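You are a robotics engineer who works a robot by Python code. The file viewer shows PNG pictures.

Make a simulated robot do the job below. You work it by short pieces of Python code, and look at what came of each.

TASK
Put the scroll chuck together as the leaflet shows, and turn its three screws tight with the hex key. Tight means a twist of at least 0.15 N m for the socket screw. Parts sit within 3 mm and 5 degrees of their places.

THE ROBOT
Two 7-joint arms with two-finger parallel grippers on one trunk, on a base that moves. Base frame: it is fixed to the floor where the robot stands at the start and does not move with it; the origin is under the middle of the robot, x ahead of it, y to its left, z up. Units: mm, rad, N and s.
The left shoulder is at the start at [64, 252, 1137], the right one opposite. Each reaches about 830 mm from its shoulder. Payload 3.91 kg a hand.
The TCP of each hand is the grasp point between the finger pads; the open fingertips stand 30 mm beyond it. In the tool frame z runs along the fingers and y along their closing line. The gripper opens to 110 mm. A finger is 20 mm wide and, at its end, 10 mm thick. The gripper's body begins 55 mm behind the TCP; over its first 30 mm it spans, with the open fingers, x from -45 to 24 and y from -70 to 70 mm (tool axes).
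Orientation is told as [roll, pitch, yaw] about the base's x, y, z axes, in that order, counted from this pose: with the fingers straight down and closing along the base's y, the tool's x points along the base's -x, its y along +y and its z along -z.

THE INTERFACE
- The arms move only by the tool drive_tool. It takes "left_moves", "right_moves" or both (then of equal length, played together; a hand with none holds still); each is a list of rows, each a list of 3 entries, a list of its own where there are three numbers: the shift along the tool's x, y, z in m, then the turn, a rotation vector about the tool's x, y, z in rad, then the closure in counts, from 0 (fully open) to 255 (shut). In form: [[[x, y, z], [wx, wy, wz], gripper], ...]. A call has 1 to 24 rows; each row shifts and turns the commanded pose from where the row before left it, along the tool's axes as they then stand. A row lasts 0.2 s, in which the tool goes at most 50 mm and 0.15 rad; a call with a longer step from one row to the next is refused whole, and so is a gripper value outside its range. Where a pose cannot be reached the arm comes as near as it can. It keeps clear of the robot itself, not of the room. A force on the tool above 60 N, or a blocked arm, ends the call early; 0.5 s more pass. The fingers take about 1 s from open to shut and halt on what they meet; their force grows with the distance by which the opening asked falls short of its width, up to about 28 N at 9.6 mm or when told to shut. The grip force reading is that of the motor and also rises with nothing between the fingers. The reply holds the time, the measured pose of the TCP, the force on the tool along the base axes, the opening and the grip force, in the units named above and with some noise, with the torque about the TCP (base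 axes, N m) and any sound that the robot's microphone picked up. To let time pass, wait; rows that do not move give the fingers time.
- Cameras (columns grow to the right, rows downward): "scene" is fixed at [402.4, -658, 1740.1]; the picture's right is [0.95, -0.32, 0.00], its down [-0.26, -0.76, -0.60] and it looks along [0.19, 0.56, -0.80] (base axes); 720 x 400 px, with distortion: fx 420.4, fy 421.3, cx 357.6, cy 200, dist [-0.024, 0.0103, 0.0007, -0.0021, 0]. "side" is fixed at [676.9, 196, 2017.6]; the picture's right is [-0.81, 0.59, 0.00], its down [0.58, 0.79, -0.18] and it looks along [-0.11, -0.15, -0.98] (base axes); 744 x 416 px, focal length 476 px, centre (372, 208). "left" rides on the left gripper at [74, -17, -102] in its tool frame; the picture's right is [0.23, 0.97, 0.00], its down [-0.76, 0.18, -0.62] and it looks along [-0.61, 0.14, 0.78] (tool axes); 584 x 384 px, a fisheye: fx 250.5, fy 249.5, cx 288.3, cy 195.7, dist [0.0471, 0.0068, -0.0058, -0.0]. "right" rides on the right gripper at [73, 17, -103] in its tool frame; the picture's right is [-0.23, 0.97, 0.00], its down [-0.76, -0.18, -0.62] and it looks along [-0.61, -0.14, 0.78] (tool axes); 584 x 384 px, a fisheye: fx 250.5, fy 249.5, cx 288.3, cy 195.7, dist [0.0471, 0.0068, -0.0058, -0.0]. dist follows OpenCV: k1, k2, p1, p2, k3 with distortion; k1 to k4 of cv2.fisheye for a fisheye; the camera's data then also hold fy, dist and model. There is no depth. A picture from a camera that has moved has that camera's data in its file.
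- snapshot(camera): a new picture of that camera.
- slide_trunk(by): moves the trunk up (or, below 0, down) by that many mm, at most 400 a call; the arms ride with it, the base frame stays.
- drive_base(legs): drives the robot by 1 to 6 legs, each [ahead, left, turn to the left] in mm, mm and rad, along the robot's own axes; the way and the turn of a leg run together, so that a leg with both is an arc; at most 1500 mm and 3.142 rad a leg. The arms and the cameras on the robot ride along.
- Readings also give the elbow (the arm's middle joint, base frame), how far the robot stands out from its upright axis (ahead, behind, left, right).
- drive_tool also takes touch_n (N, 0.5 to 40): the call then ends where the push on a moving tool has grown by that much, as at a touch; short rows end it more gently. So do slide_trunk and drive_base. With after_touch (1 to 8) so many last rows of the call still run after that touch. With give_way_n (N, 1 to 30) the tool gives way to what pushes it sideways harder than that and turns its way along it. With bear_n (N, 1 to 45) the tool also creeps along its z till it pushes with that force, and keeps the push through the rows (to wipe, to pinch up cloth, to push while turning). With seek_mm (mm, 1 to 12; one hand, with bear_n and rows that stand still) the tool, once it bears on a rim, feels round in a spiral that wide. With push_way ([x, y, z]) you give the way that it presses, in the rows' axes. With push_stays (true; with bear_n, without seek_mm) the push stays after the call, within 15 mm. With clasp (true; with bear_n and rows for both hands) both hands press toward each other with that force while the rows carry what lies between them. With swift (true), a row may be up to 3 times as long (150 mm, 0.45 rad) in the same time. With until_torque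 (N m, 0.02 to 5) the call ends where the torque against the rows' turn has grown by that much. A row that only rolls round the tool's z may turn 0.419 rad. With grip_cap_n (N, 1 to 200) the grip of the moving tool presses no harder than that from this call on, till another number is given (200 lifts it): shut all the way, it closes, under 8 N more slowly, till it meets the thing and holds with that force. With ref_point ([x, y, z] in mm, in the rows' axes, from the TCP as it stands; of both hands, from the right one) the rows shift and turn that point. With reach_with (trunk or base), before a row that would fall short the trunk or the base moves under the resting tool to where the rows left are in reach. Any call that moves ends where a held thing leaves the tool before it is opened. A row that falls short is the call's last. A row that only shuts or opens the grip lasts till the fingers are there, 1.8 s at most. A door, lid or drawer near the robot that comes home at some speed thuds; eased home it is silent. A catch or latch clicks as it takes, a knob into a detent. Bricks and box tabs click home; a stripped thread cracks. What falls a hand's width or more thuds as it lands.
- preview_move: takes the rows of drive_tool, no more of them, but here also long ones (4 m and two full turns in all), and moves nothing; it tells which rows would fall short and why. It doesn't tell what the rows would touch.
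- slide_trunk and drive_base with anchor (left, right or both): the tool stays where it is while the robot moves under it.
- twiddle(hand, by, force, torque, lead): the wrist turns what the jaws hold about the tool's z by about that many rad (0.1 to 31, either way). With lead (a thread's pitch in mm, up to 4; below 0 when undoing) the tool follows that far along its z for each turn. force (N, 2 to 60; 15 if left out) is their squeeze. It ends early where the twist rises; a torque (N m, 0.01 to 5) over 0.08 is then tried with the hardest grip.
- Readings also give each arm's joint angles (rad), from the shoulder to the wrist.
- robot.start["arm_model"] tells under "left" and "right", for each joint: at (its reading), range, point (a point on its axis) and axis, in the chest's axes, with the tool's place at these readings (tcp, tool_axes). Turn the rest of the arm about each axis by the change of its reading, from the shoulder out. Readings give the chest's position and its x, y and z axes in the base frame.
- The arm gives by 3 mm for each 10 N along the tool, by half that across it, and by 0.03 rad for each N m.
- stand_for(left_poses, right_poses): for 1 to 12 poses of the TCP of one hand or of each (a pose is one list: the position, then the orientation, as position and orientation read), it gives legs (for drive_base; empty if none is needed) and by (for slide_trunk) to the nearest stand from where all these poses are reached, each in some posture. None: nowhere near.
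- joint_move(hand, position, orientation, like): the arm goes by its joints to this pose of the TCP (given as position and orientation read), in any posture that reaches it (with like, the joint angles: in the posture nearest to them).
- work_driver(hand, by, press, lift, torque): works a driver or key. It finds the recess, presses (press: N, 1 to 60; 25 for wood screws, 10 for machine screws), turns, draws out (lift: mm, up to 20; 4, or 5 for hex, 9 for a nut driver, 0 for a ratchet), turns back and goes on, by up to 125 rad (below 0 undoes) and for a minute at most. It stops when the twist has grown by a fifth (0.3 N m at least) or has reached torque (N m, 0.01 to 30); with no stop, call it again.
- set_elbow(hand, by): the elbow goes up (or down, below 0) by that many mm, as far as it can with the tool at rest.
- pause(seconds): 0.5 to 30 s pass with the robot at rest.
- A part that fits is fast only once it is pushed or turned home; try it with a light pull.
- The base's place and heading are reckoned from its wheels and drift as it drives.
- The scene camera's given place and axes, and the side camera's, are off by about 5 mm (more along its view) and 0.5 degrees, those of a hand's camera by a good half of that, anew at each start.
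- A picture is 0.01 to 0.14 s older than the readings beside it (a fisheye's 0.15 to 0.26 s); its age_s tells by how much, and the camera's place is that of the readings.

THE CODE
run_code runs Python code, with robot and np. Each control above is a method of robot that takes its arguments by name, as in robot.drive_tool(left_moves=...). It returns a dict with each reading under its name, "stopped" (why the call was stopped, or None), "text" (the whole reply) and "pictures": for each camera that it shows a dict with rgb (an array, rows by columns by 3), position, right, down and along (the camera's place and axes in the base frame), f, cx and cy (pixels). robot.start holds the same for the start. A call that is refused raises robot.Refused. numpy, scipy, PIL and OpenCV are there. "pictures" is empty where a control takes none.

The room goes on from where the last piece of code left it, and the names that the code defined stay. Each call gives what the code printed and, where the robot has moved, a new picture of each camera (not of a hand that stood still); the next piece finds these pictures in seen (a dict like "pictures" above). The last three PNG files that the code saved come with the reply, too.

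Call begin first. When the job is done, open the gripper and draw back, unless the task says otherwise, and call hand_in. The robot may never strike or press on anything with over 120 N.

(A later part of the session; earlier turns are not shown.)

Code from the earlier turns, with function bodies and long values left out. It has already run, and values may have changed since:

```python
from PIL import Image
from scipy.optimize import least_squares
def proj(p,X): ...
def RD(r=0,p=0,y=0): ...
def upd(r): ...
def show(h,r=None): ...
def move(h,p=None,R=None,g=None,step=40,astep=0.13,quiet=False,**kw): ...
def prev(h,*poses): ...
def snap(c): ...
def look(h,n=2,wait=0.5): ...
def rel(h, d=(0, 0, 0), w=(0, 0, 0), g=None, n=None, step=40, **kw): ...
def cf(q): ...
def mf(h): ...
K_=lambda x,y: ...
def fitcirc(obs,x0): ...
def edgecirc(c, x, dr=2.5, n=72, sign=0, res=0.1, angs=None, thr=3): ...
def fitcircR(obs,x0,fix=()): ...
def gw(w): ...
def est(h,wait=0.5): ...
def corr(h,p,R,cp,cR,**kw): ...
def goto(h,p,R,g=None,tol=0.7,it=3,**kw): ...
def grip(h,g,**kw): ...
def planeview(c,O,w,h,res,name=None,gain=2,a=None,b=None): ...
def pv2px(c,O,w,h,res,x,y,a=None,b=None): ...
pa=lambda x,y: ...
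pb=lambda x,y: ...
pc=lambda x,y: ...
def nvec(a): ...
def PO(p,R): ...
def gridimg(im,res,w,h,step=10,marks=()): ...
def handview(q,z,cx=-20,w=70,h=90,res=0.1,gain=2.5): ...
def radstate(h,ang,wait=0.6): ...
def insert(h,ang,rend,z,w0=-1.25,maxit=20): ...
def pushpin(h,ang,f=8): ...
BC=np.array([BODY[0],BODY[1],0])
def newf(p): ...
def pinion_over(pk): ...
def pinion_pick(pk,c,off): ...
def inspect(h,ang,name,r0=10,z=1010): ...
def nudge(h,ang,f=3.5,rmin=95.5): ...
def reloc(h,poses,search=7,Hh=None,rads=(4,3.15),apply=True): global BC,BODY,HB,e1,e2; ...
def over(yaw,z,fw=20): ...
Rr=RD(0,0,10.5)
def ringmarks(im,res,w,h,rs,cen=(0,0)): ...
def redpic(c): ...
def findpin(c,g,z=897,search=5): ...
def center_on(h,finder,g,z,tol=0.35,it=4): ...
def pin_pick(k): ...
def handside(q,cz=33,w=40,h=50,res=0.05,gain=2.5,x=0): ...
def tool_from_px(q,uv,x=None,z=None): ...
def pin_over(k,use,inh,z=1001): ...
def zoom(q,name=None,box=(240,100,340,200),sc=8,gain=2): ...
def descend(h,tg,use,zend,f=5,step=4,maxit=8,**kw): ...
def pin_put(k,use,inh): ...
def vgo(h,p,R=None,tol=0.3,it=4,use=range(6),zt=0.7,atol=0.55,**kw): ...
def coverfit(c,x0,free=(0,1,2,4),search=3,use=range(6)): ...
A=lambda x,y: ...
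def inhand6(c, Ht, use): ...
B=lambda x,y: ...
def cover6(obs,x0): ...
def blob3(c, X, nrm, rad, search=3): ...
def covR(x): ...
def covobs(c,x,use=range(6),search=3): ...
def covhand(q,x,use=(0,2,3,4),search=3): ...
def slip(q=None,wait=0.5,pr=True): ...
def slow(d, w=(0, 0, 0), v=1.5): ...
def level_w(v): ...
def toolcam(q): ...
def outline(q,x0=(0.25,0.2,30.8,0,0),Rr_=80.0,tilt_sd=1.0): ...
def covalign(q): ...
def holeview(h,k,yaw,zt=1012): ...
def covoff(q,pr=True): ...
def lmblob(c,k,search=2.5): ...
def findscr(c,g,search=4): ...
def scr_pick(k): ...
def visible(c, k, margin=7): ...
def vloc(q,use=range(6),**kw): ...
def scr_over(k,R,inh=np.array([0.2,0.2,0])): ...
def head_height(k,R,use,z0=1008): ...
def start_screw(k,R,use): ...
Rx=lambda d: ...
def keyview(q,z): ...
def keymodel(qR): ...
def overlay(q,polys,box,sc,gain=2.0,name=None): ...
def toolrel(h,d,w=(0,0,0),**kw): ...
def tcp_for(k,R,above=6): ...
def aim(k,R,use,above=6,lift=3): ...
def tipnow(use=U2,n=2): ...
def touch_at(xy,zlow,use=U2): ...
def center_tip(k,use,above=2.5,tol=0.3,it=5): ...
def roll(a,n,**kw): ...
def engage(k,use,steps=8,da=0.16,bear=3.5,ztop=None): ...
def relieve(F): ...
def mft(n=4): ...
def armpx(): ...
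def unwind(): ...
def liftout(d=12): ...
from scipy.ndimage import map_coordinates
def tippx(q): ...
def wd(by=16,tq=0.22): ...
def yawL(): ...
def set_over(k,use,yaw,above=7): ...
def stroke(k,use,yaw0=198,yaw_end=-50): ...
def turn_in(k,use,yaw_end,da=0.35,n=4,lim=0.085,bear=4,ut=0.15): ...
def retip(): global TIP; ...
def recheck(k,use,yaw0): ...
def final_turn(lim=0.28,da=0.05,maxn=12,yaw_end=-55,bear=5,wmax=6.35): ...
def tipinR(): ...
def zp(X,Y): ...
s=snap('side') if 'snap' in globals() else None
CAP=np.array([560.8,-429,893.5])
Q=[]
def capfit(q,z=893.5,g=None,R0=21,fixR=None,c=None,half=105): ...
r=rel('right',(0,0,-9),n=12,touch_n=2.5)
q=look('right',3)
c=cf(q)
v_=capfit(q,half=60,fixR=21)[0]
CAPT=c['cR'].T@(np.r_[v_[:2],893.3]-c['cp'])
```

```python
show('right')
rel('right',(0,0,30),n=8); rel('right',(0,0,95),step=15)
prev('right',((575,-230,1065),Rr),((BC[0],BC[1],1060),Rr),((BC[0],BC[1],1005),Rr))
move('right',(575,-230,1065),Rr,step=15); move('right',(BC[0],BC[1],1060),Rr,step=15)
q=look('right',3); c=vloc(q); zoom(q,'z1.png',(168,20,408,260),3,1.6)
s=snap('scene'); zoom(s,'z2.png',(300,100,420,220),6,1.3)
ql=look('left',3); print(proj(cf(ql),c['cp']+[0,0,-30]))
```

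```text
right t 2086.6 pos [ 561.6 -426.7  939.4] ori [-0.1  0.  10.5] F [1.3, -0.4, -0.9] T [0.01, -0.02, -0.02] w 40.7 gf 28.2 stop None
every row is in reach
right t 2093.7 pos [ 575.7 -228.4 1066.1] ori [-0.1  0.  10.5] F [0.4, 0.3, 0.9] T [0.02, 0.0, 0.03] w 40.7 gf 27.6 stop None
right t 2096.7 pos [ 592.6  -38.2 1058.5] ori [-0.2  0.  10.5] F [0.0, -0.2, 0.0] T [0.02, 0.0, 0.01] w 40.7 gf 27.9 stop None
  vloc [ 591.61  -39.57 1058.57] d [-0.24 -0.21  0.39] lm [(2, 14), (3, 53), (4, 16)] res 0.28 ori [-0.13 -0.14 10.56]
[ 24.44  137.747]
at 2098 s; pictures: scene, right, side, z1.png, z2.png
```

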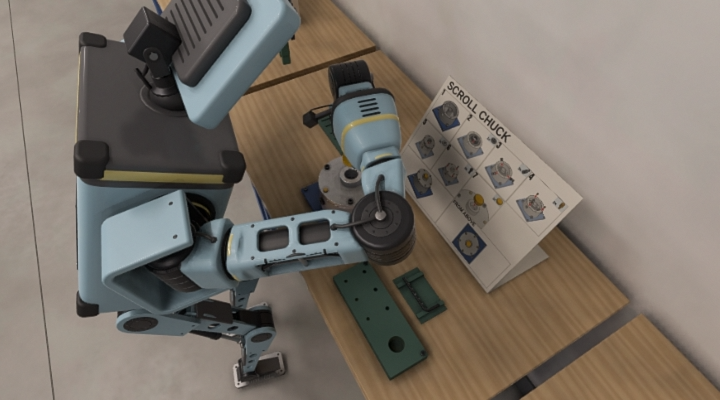

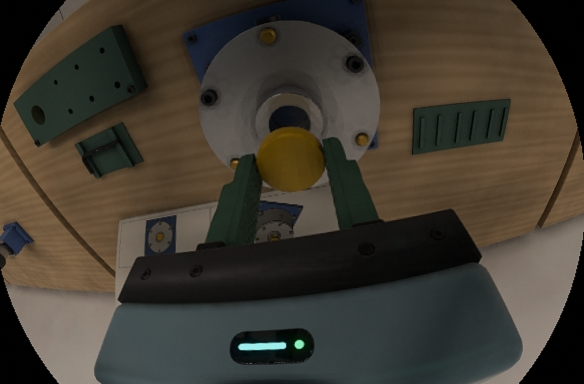

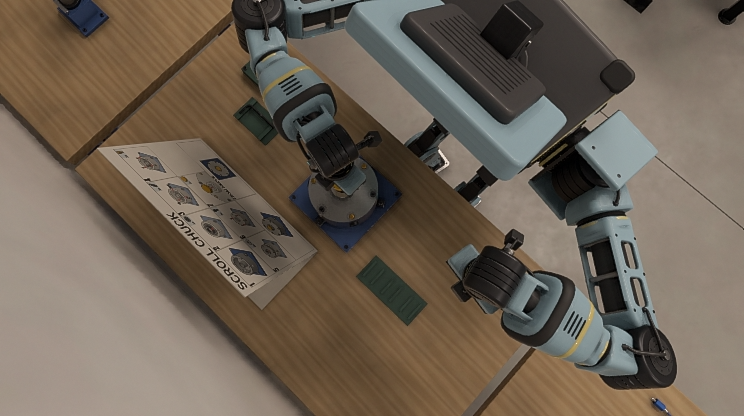

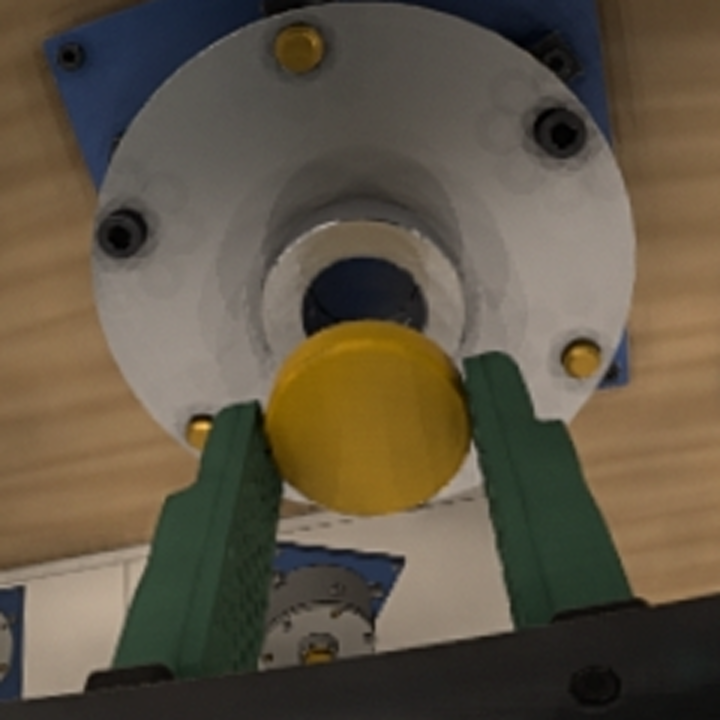

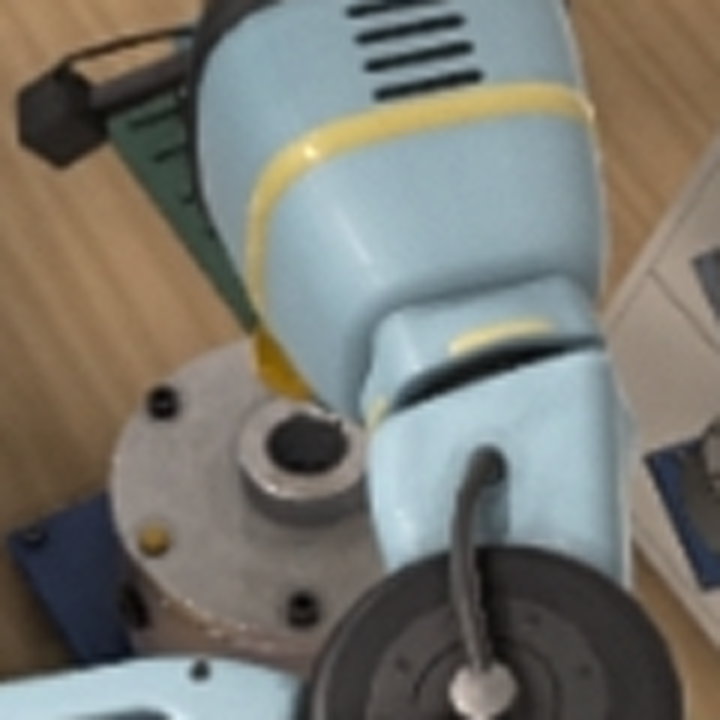

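```python
RS=Rx(-60)@RD(0,0,0)
prev('left',((600,200,1100),Rx(-35)@RD(0,0,0)),((610,120,1045),RS))
move('left',(600,200,1100),Rx(-35)@RD(0,0,0),step=20); move('left',(610,120,1045),RS,step=15)
ql=look('left',3); u=proj(cf(ql),np.array([BC[0],BC[1],1000])); print(u)
BX=(int(u[0])-70,int(u[1])-60,int(u[0])+70,int(u[1])+60); BX=tuple(max(0,b) for b in BX)
zoom(ql,'z1.png',BX,6,1.8)
```

```text
every row is in reach
left t 2099.3 pos [ 599.   199.3 1100.9] ori [-34.9  -0.1  -0.1] F [0.2, -1.0, -0.5] T [-0.02, -0.01, 0.01] w 24.6 gf 0.0 stop None
left t 2101.3 pos [ 608.5  119.2 1045.7] ori [-60.    0.1   0.2] F [0.1, 0.4, -0.5] T [-0.02, 0.01, -0.03] w 24.6 gf 0.1 stop None
[253.063  69.127]
at 2102 s; pictures: scene, left, side, z1.png
```

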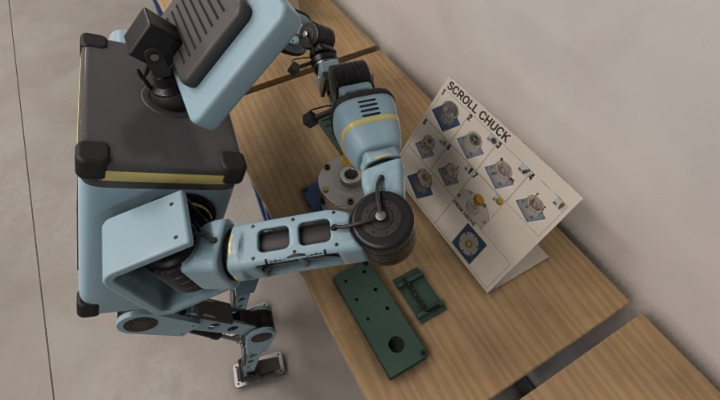

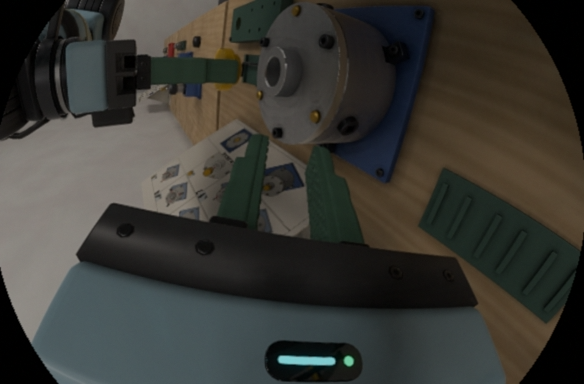

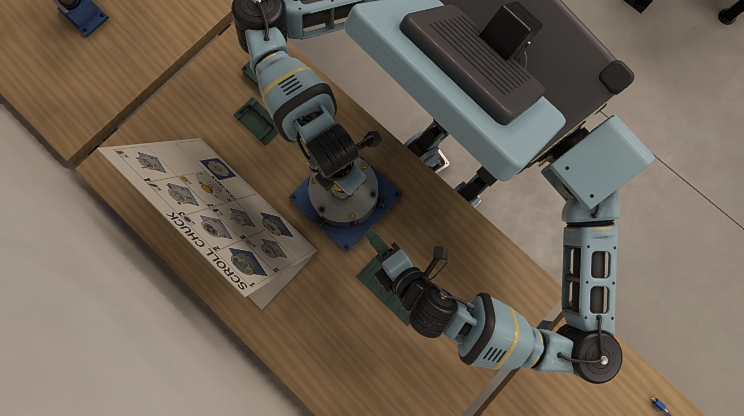

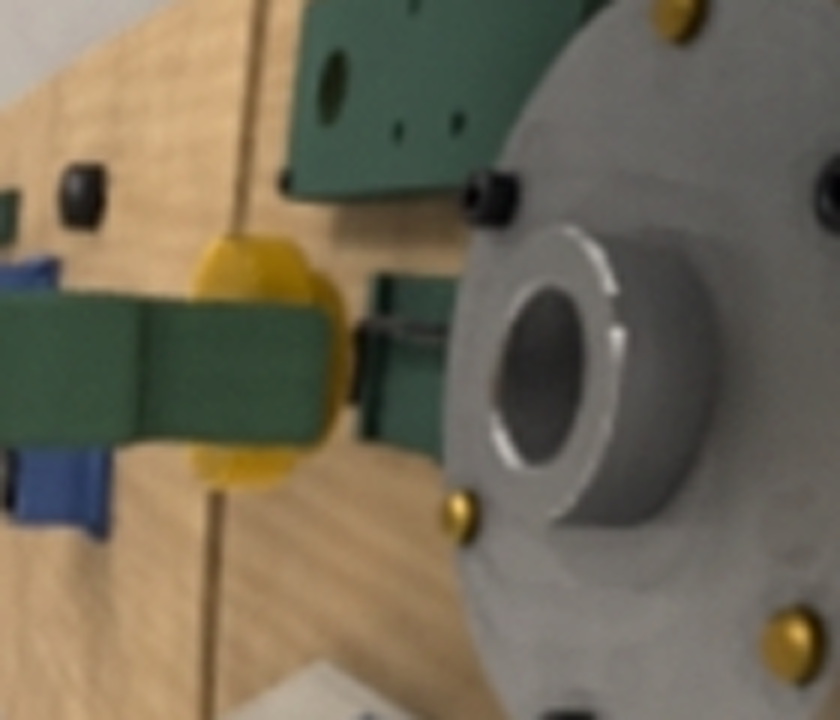

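```python
tg=np.array([BC[0],BC[1],1023.])-np.r_[(Rr@np.r_[CAPT[:2],0])[:2],0]; print(tg)
c=vloc(look('right',2)); rel('right',tg-c['cp'],step=8)
c=vgo('right',tg,Rr,tol=0.3)
ql=look('left',3); zoom(ql,'z1.png',BX,6,1.8)
c=descend('right',tg,range(6),1006.5,f=5,step=4)
ql=look('left',3); zoom(ql,'z2.png',BX,6,1.8); zoom(look('right',2),'z3.png',(188,60,388,260),4,1.6)
```

```text
[ 590.486  -40.773 1023.   ]
  vloc [ 591.81  -39.89 1058.46] d [-0.08 -0.48  0.23] lm [(2, 16), (3, 57), (4, 18)] res 0.2 ori [-0.13 -0.14 10.49]
  vloc [ 589.11  -40.54 1024.06] d [0.29 0.37 0.58] lm [(2, 17), (3, 58), (4, 18)] res 0.25 ori [-0.14 -0.07 10.43]
  vloc [ 590.05  -40.77 1023.05] d [-0.06  0.18  0.6 ] lm [(2, 15), (3, 55), (4, 18)] res 0.4 ori [-0.15 -0.11 10.46]
  vloc [ 590.08  -40.8  1023.  ] d [-0.03  0.15  0.54] lm [(2, 15), (3, 55), (4, 18)] res 0.35 ori [-0.15 -0.11 10.46]
  vloc [ 590.6   -40.4  1023.18] d [ 0.31  0.01 -0.02] lm [(2, 16), (3, 57), (4, 18)] res 0.3 ori [-0.14 -0.09 10.5 ]
  vloc [ 590.66  -40.47 1023.25] d [0.26 0.05 0.01] lm [(2, 17), (3, 60), (4, 19)] res 0.2 ori [-0.14 -0.1  10.5 ]
  vloc [ 590.69  -40.54 1022.69] d [ 0.34 -0.07 -0.56] lm [(0, 22), (2, 16), (3, 57), (4, 18)] res 1.63 ori [-0.14 -0.1  10.5 ]
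  vloc [ 591.11  -41.36 1019.35] d [-0.69  0.   -0.3 ] lm [(0, 20), (2, 15), (3, 56), (4, 17)] res 0.43 ori [-0.12 -0.1  10.48]
     F [-0.11 -0.13 -0.3 ] 
  vloc [ 590.4   -40.7  1015.17] d [ 0.77 -0.55  0.39] lm [(2, 17), (3, 61), (4, 20)] res 0.22 ori [-0.13 -0.08 10.5 ]
     F [ 0.04  0.05 -0.53] 
  vloc [ 591.46  -41.07 1011.46] d [ 0.3  -0.44  0.02] lm [(2, 16), (3, 61), (4, 18)] res 0.24 ori [-0.08  0.06 10.59]
     F [-2.11  0.41  0.19] 
  vloc [ 591.18  -41.1  1009.47] d [-0.32 -0.1   0.23] lm [(2, 15), (3, 56), (4, 17)] res 0.26 ori [-0.21 -0.15 10.51]
     F [-0.1   0.19  0.43] STOP
at 2118 s; pictures: scene, right, side, z1.png, z2.png, z3.png
```

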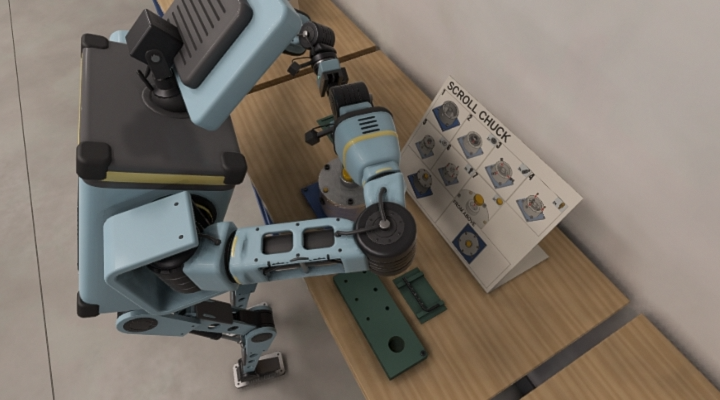

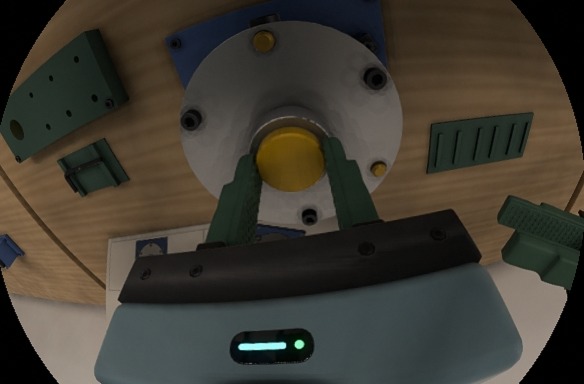

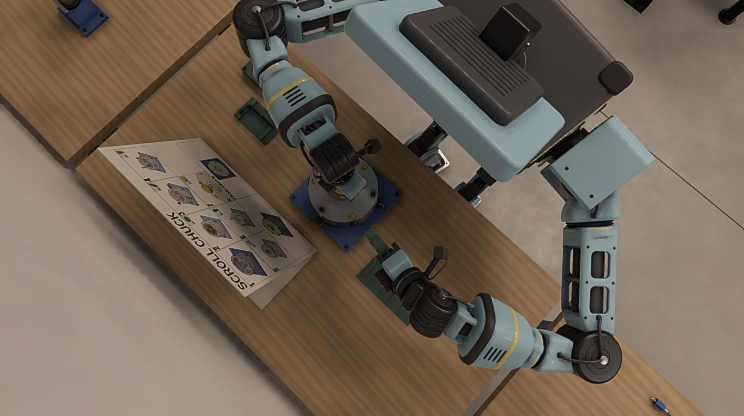

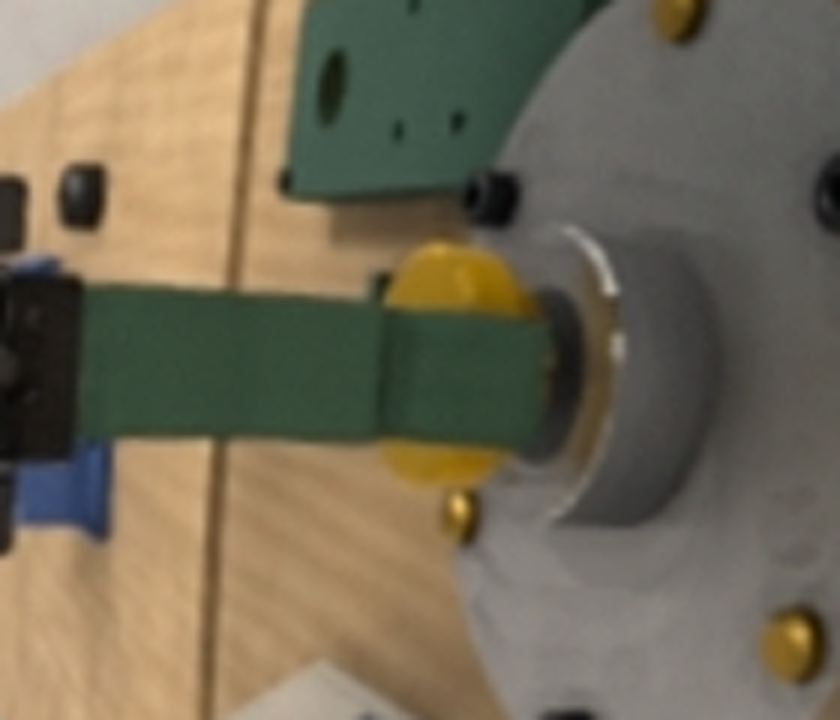

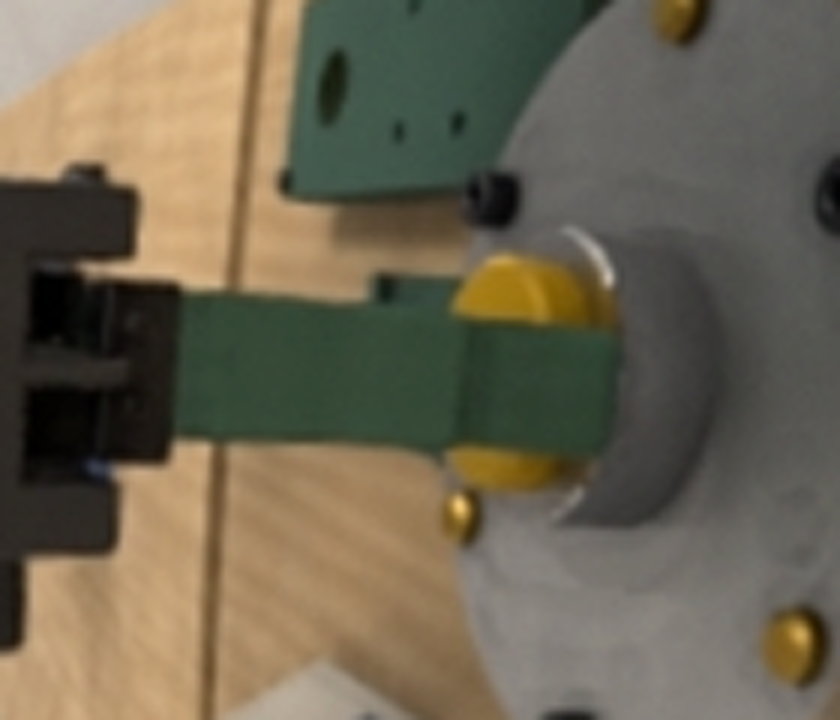

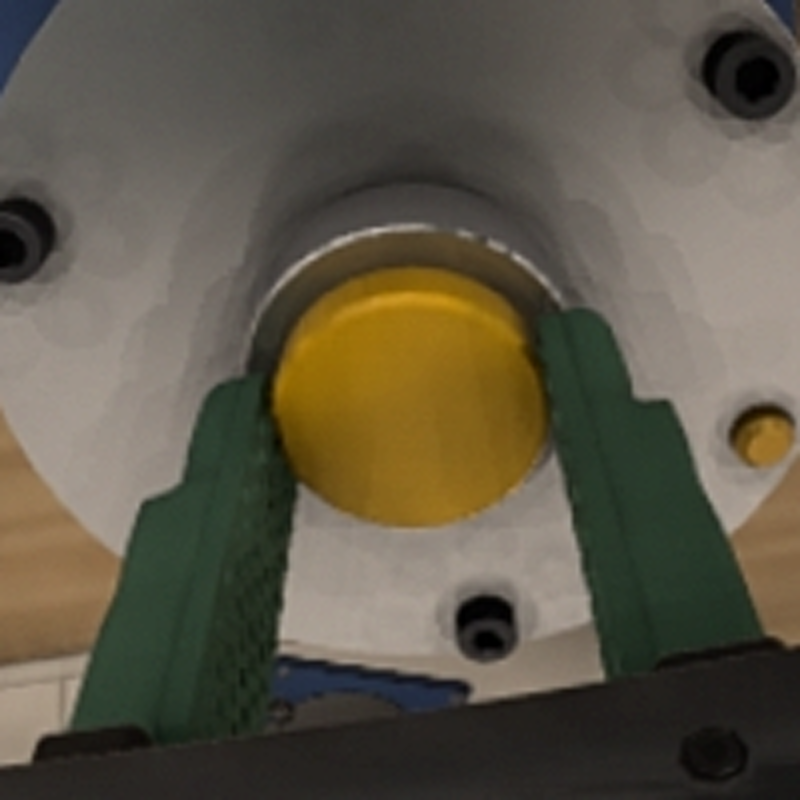

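```python
r=upd(robot.drive_tool(right_moves=[[[0,0,0],[0,0,0],255]]*4,bear_n=6)); c=vloc(look('right',2)); print(mf('right'))
grip('right',int(gw(60))); rel('right',(0,0,22),n=6,touch_n=5); grip('right',255)
c=vloc(look('right',2)); rel('right',(BC[0]-c['cp'][0],BC[1]-c['cp'][1],0),n=2)
r=rel('right',(0,0,-20),n=16,touch_n=3); c=vloc(look('right',2)); print('first touch: cap top',round(c['cp'][2]-30,2),r['stopped'] is not None,mf('right'))
r=upd(robot.drive_tool(right_moves=[[[0,0,0],[0,0,0],255]]*10,bear_n=25)); print([l for l in r['text'].split('\n') if not l.startswith(('left','chest','trunk','robot','stands'))])
c=vloc(look('right',2)); print('pressed: cap top',round(c['cp'][2]-30,2),mf('right'))
rel('right',(0,0,14),n=4); 
r=rel('right',(0,0,-14),n=14,touch_n=3); c=vloc(look('right',2)); print('second touch: cap top',round(c['cp'][2]-30,2),r['stopped'] is not None,mf('right'))
rel('right',(0,0,40),n=5)
ql=look('left',3); zoom(ql,'z2.png',BX,6,1.8)
```

```text
vloc [ 591.16  -41.09 1009.4 ] d [-0.32 -0.14  0.25] lm [(2, 15), (3, 59), (4, 18)] res 0.24 ori [-0.2  -0.18 10.51]
[-0.18 -1.03  6.48]
right t 2120.7 pos [ 591.8  -40.5 1008.1] ori [-0.1 -0.1 10.5] F [0.8, 0.2, -0.5] T [0.04, -0.03, 0.02] w 59.5 gf 0.0 stop None
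right t 2122.9 pos [ 589.3  -40.9 1027.4] ori [-0.2 -0.1 10.1] F [0.1, 0.2, -0.6] T [-0.01, 0.0, 0.0] w 0.1 gf 21.4 stop None
  vloc [ 590.09  -40.04 1028.12] d [0.12 0.52 0.14] lm [(1, 78), (3, 59), (4, 18), (5, 77)] res 0.35 ori [-0.2  -0.13 10.06]
  vloc [ 590.76  -41.26 1018.06] d [-1.12 -0.28  0.56] lm [(1, 81), (2, 17), (3, 64), (4, 20), (5, 85)] res 0.32 ori [-0.19 -0.08 10.03]
first touch: cap top 988.06 True [ 0.13  0.03 -0.22]
['time_s: 2129.7', 'right_position: [592.7, -41.0, 1017.1]', 'right_orientation: [-0.002, -0.005, 0.174]', 'right_wrist_force: [-0.9, -1.8, 23.6]', 'right_mean force: [-0.08, -2.27, 22.47]', 'right_torque: [-0.11, 0.13, -0.02]', 'right_gripper_width: 0.1', 'right_grip_force: 22.2', 'right_joint angles: [2.14, 0.412, -1.477, 1.911, 1.702, -1.667, 1.368]', 'right_elbow: [555.2, -347.7, 1173.1]', "right joints allow a turn about the tool's z of: [1.571, -4.363]"]
  vloc [ 590.53  -41.37 1018.17] d [-0.84  0.02 -0.06] lm [(1, 79), (2, 16), (3, 59), (4, 19), (5, 81)] res 0.43 ori [-0.08 -0.32  9.95]
pressed: cap top 988.17 [ 0.19 -2.51 23.4 ]
  vloc [ 589.83  -40.42 1018.4 ] d [0.55 0.1  0.25] lm [(1, 84), (2, 17), (3, 58), (4, 20), (5, 83)] res 0.3 ori [-0.19 -0.08 10.1 ]
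second touch: cap top 988.4 True [ 0.33 -0.02 -0.34]
at 2135 s; pictures: scene, right, side, z2.png
```

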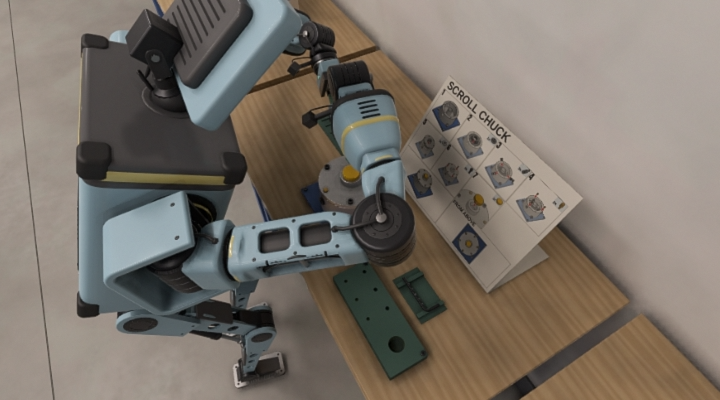

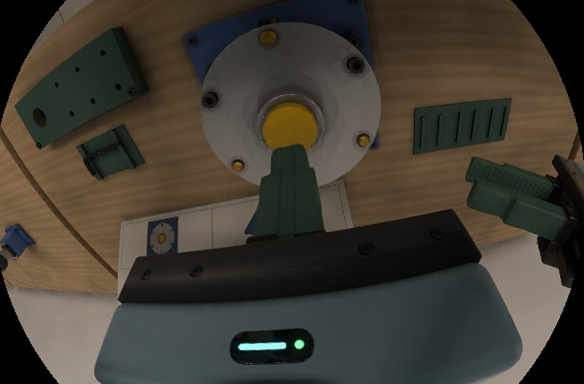

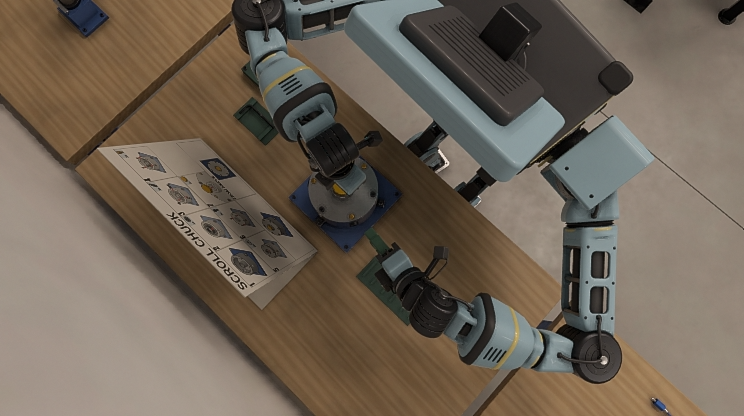

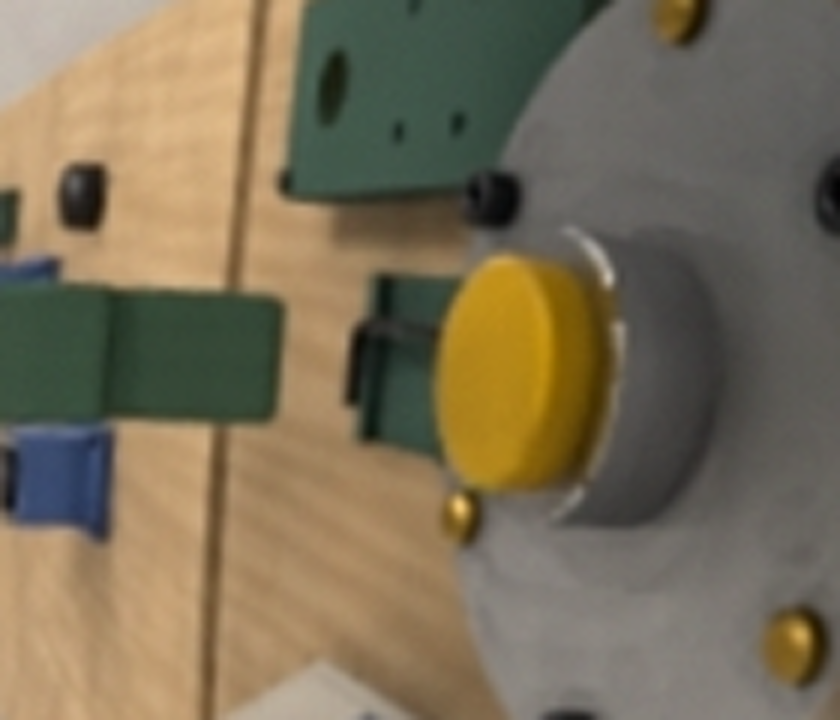

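```python
rel('right',(0,0,40),n=4); grip('right',int(gw(60)))
move('right',(520,-70,1100),Rr,step=20) if False else None
q=look('right',3); zoom(q,'z3.png',(168,0,408,200),4,1.6)
move('right',(560,-300,1120),Rr,step=25)
RS2=Rx(-80)@RD(0,0,0)
prev('left',((640,100,992),RS2))
r=move('left',(640,100,992),RS2,step=10,astep=0.06,touch_n=8)
ql=look('left',4); u=proj(cf(ql),np.array([BC[0],BC[1],965])); print(u,cf(ql)['position'])
b=(max(0,int(u[0])-70),max(0,int(u[1])-100),int(u[0])+90,int(u[1])+110)
im=zoom(ql,None,b,5,1.9); Image.fromarray(np.rot90(im,-1)).save('z1.png')
```

```text
right t 2137.7 pos [ 589.6  -41.1 1097.4] ori [ 0.1  0.3 10. ] F [0.2, -0.6, 0.8] T [0.0, -0.01, -0.03] w 59.6 gf 0.0 stop None
right t 2140.9 pos [ 560.  -299.3 1121.7] ori [ 0.1 -0.3 10.6] F [0.1, -0.3, -0.6] T [0.05, -0.01, -0.03] w 59.6 gf 0.0 stop None
every row is in reach
left t 2143.9 pos [638.5 100.  992. ] ori [-80.2   0.1   0.3] F [0.0, -0.1, -1.1] T [-0.04, 0.01, 0.02] w 24.6 gf 0.0 stop None
[302.774  50.643] [ 567.072  197.94  1025.883]
at 2144 s; pictures: scene, right, left, side, z3.png, z1.png
```

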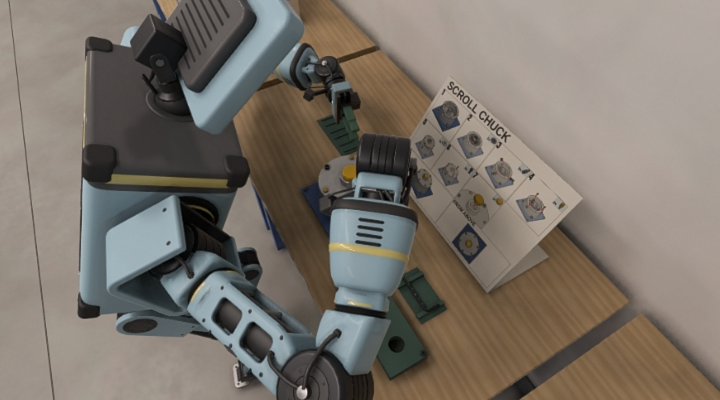

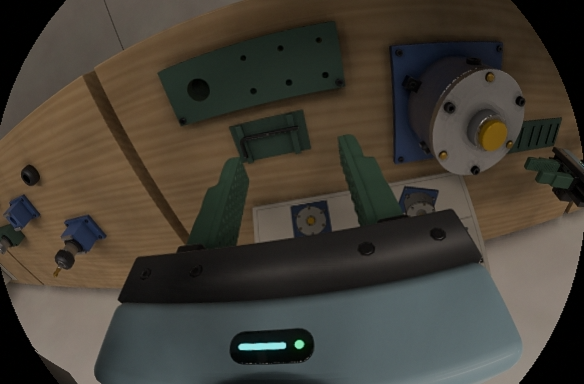

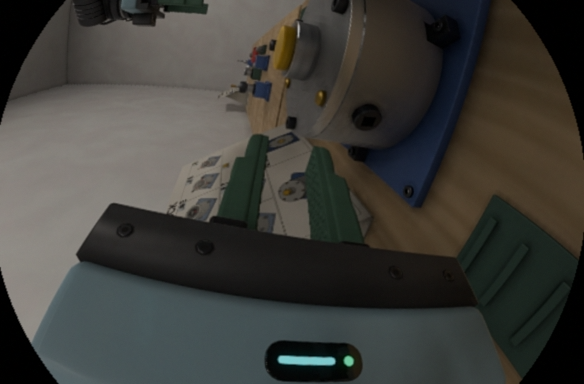

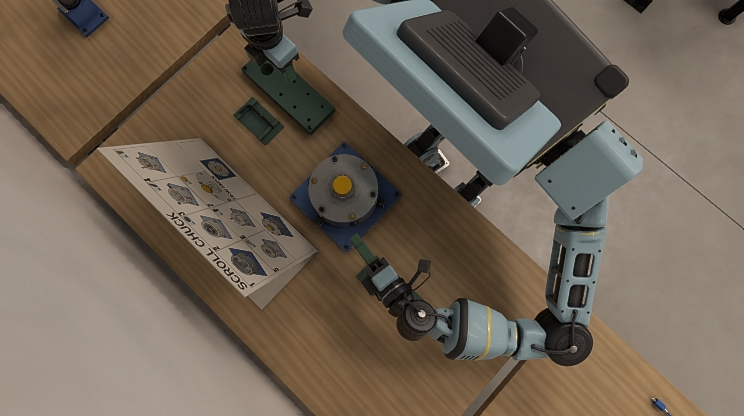

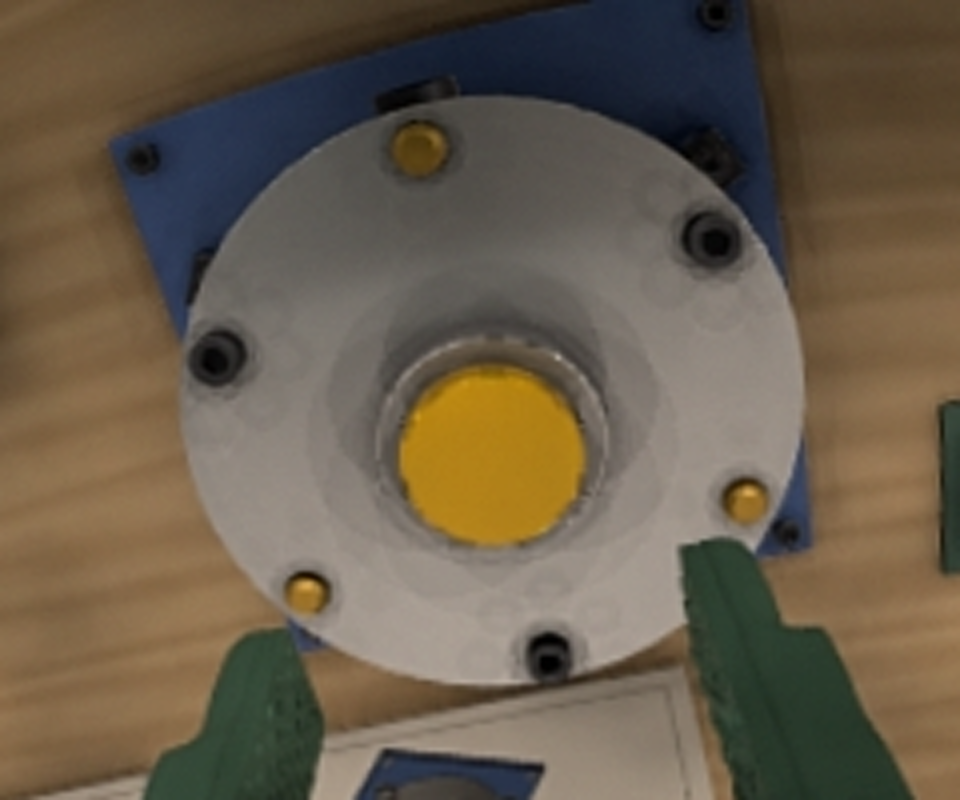

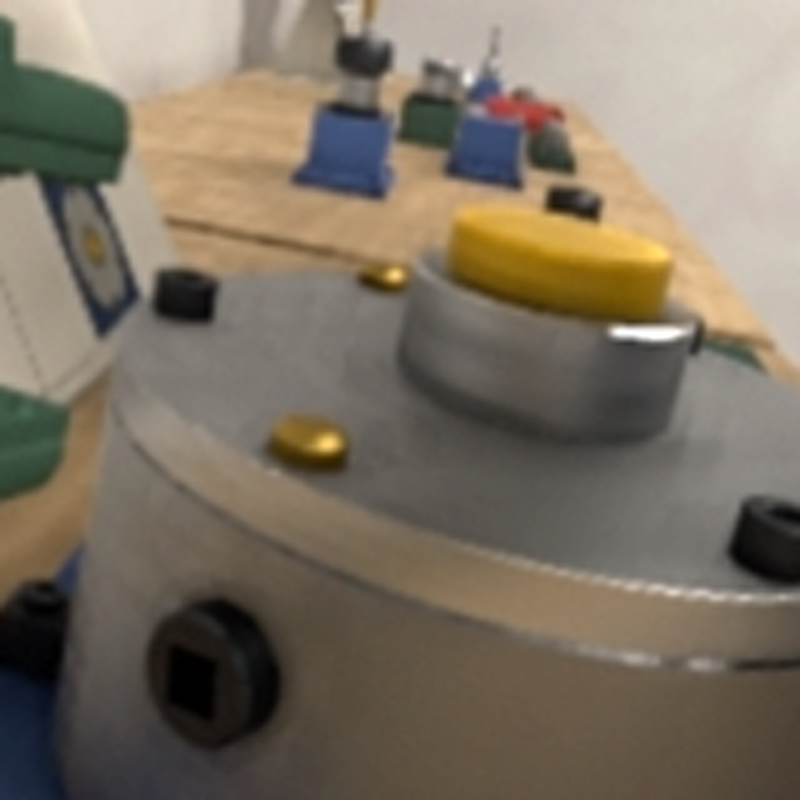

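```python
move('left',(620,150,1060),Rx(-60)@RD(0,0,0),step=15,astep=0.08)
move('left',(570,250,1130),Rx(-20)@RD(0,0,0),step=20)
move('left',(480,320,1170),RD(0,0,0),step=20)
# last look at the leaflet with the right camera
Rl=RD(0,-55,10.5)
prev('right',((640,-200,1110),Rl))
move('right',(640,-200,1110),Rl,step=20)
q=look('right',4); Image.fromarray(np.rot90(zoom(q,None,(100,0,480,200),3,1.5),2)).save('z1.png')
move('right',(520,-330,1160),RD(0,0,10),step=20)
move('right',(460,-400,1170),RD(0,0,0),step=20)
grip('left',0); grip('right',0)
a=robot.start['pictures']['side']['rgb']; b=snap('side')['rgb']; Image.fromarray(np.vstack([a,b])).save('z2.png')
a=robot.start['pictures']['scene']['rgb']; b=snap('scene')['rgb']; Image.fromarray(np.vstack([a,b])).save('z3.png')
```

```text
left t 2146.1 pos [ 620.   149.4 1058.7] ori [-59.7  -0.1  -0.1] F [0.6, 0.0, 0.9] T [0.05, -0.03, 0.0] w 24.6 gf 0.1 stop None
left t 2147.9 pos [ 571.2  251.5 1128.8] ori [-20.3   0.1  -0.1] F [0.4, -0.3, -0.7] T [-0.01, -0.04, -0.01] w 24.6 gf 0.1 stop None
left t 2149.9 pos [ 480.5  319.1 1170.6] ori [-0.2  0.3  0. ] F [0.4, 0.8, -0.4] T [-0.01, -0.01, -0.01] w 24.6 gf 0.1 stop None
every row is in reach
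right t 2152.0 pos [ 641.2 -203.  1110.7] ori [  0.1 -54.9  10.8] F [-0.1, 0.1, 0.1] T [-0.03, 0.0, 0.01] w 59.6 gf 0.1 stop None
right t 2154.9 pos [ 516.8 -327.4 1160.2] ori [ 0.1 -0.1  9.9] F [-0.1, 0.8, 0.4] T [-0.02, -0.01, -0.01] w 59.6 gf 0.0 stop None
right t 2156.0 pos [ 489.9 -365.3 1164.4] ori [ 0.2 -0.1  4.5] F [0.0, -0.2, -0.3] T [0.01, 0.0, -0.05] w 59.6 gf 0.0 stop None
left t 2156.9 pos [ 480.1  319.2 1170.3] ori [-0.2  0.3  0.1] F [0.3, -0.1, -0.3] T [-0.01, 0.02, -0.01] w 110.1 gf 0.0 stop None
right t 2157.7 pos [ 489.6 -365.5 1164.1] ori [ 0.2 -0.1  4.6] F [0.1, -0.4, 0.2] T [0.01, 0.01, -0.01] w 109.6 gf 0.1 stop None
at 2158 s; pictures: scene, right, left, side, z1.png, z2.png, z3.png
```

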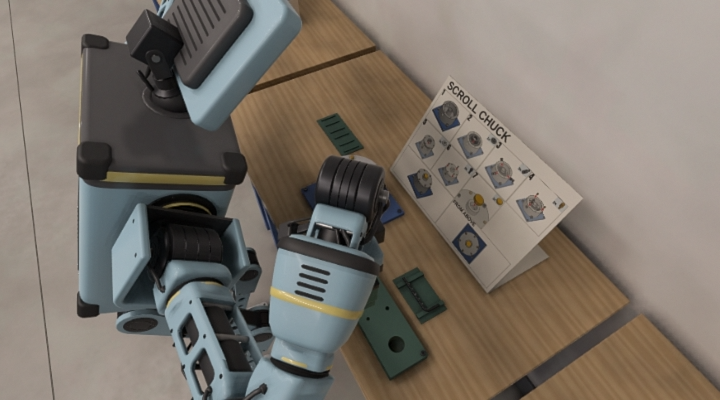

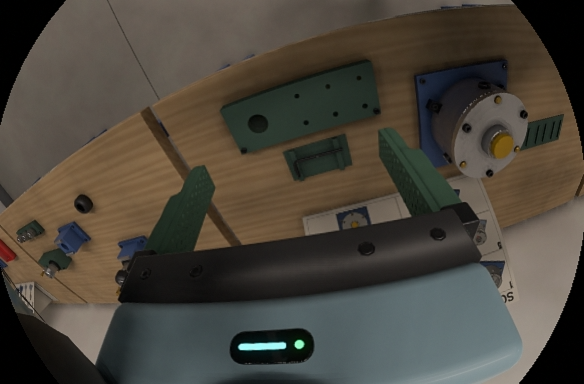

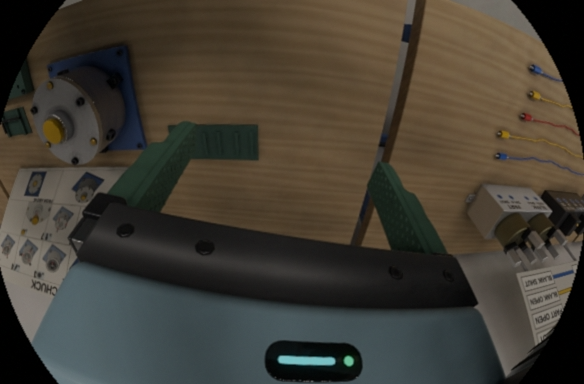

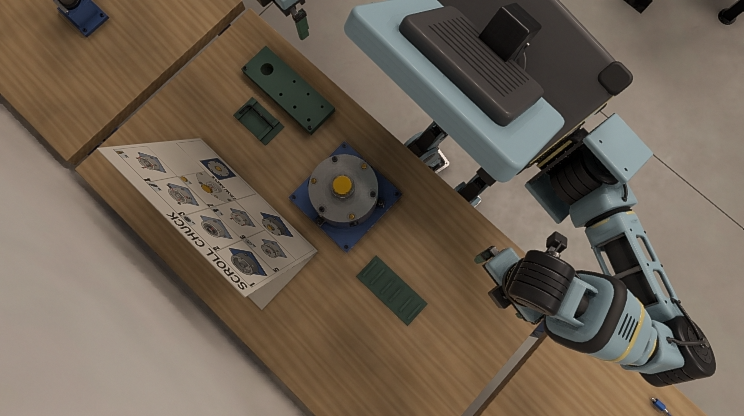

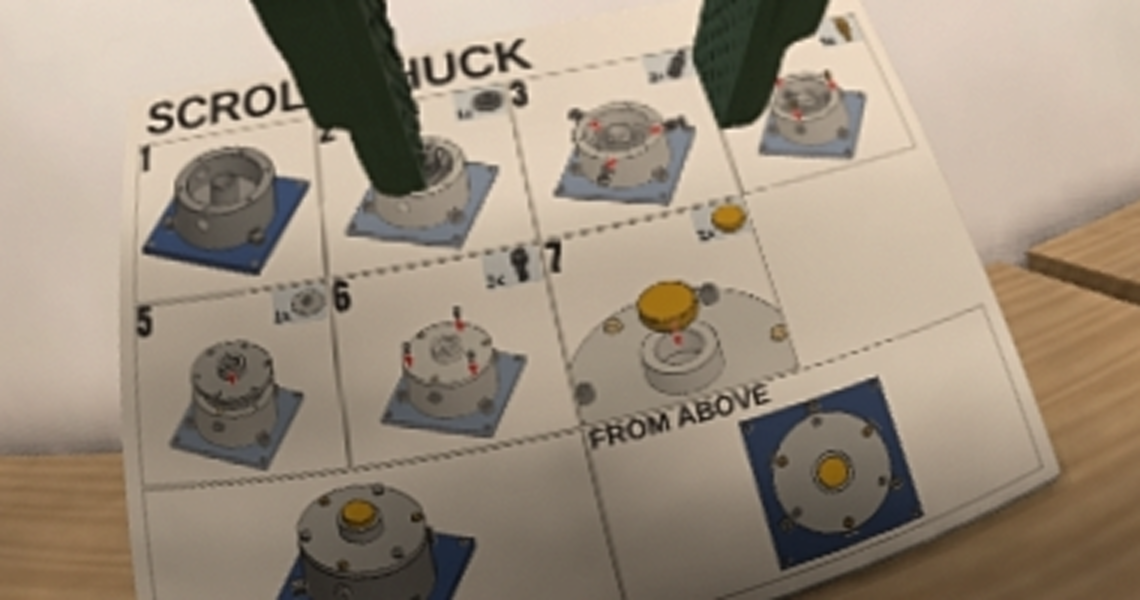

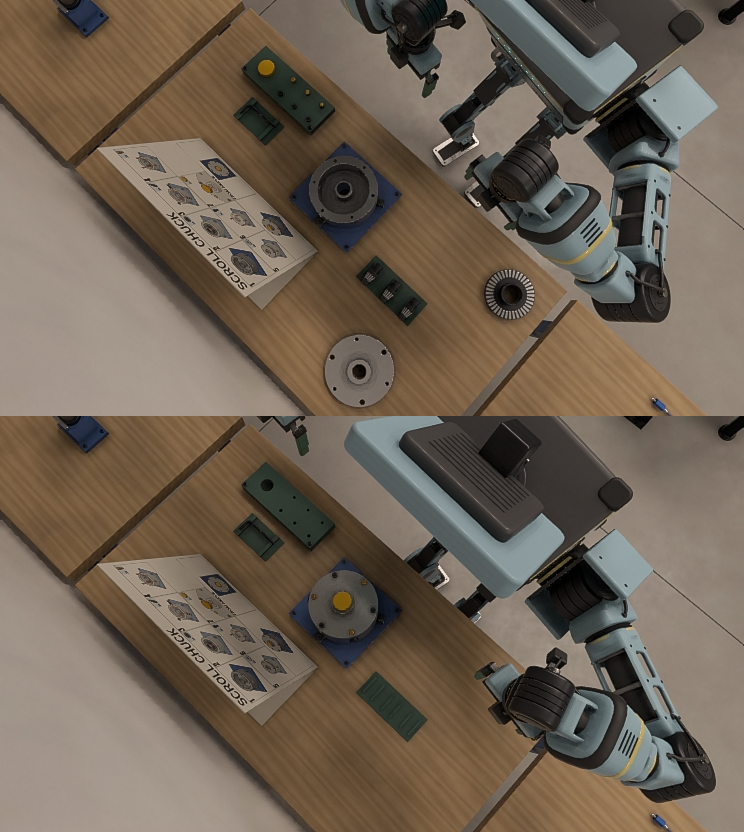

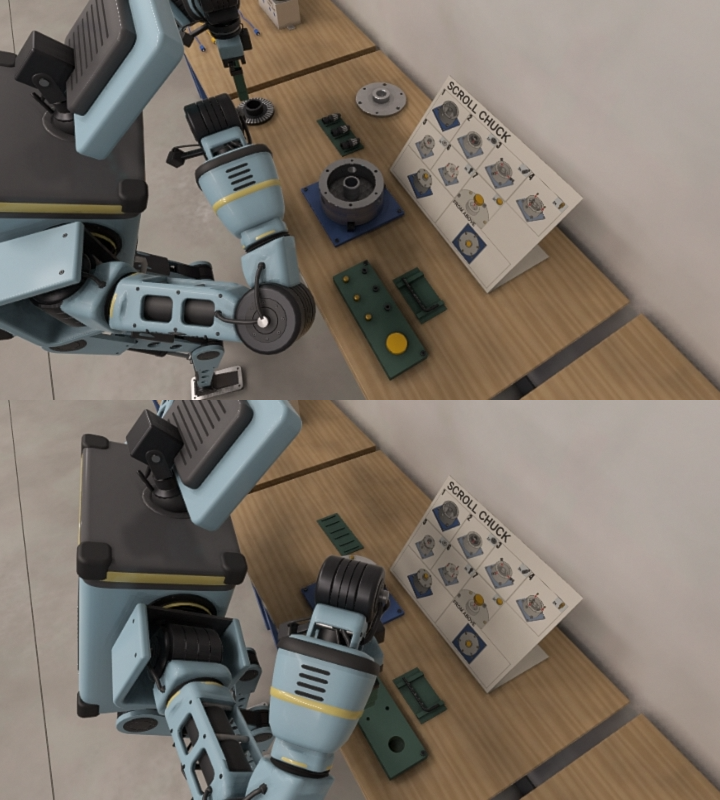

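Request:
hand_in()

```text
Handed in.
```

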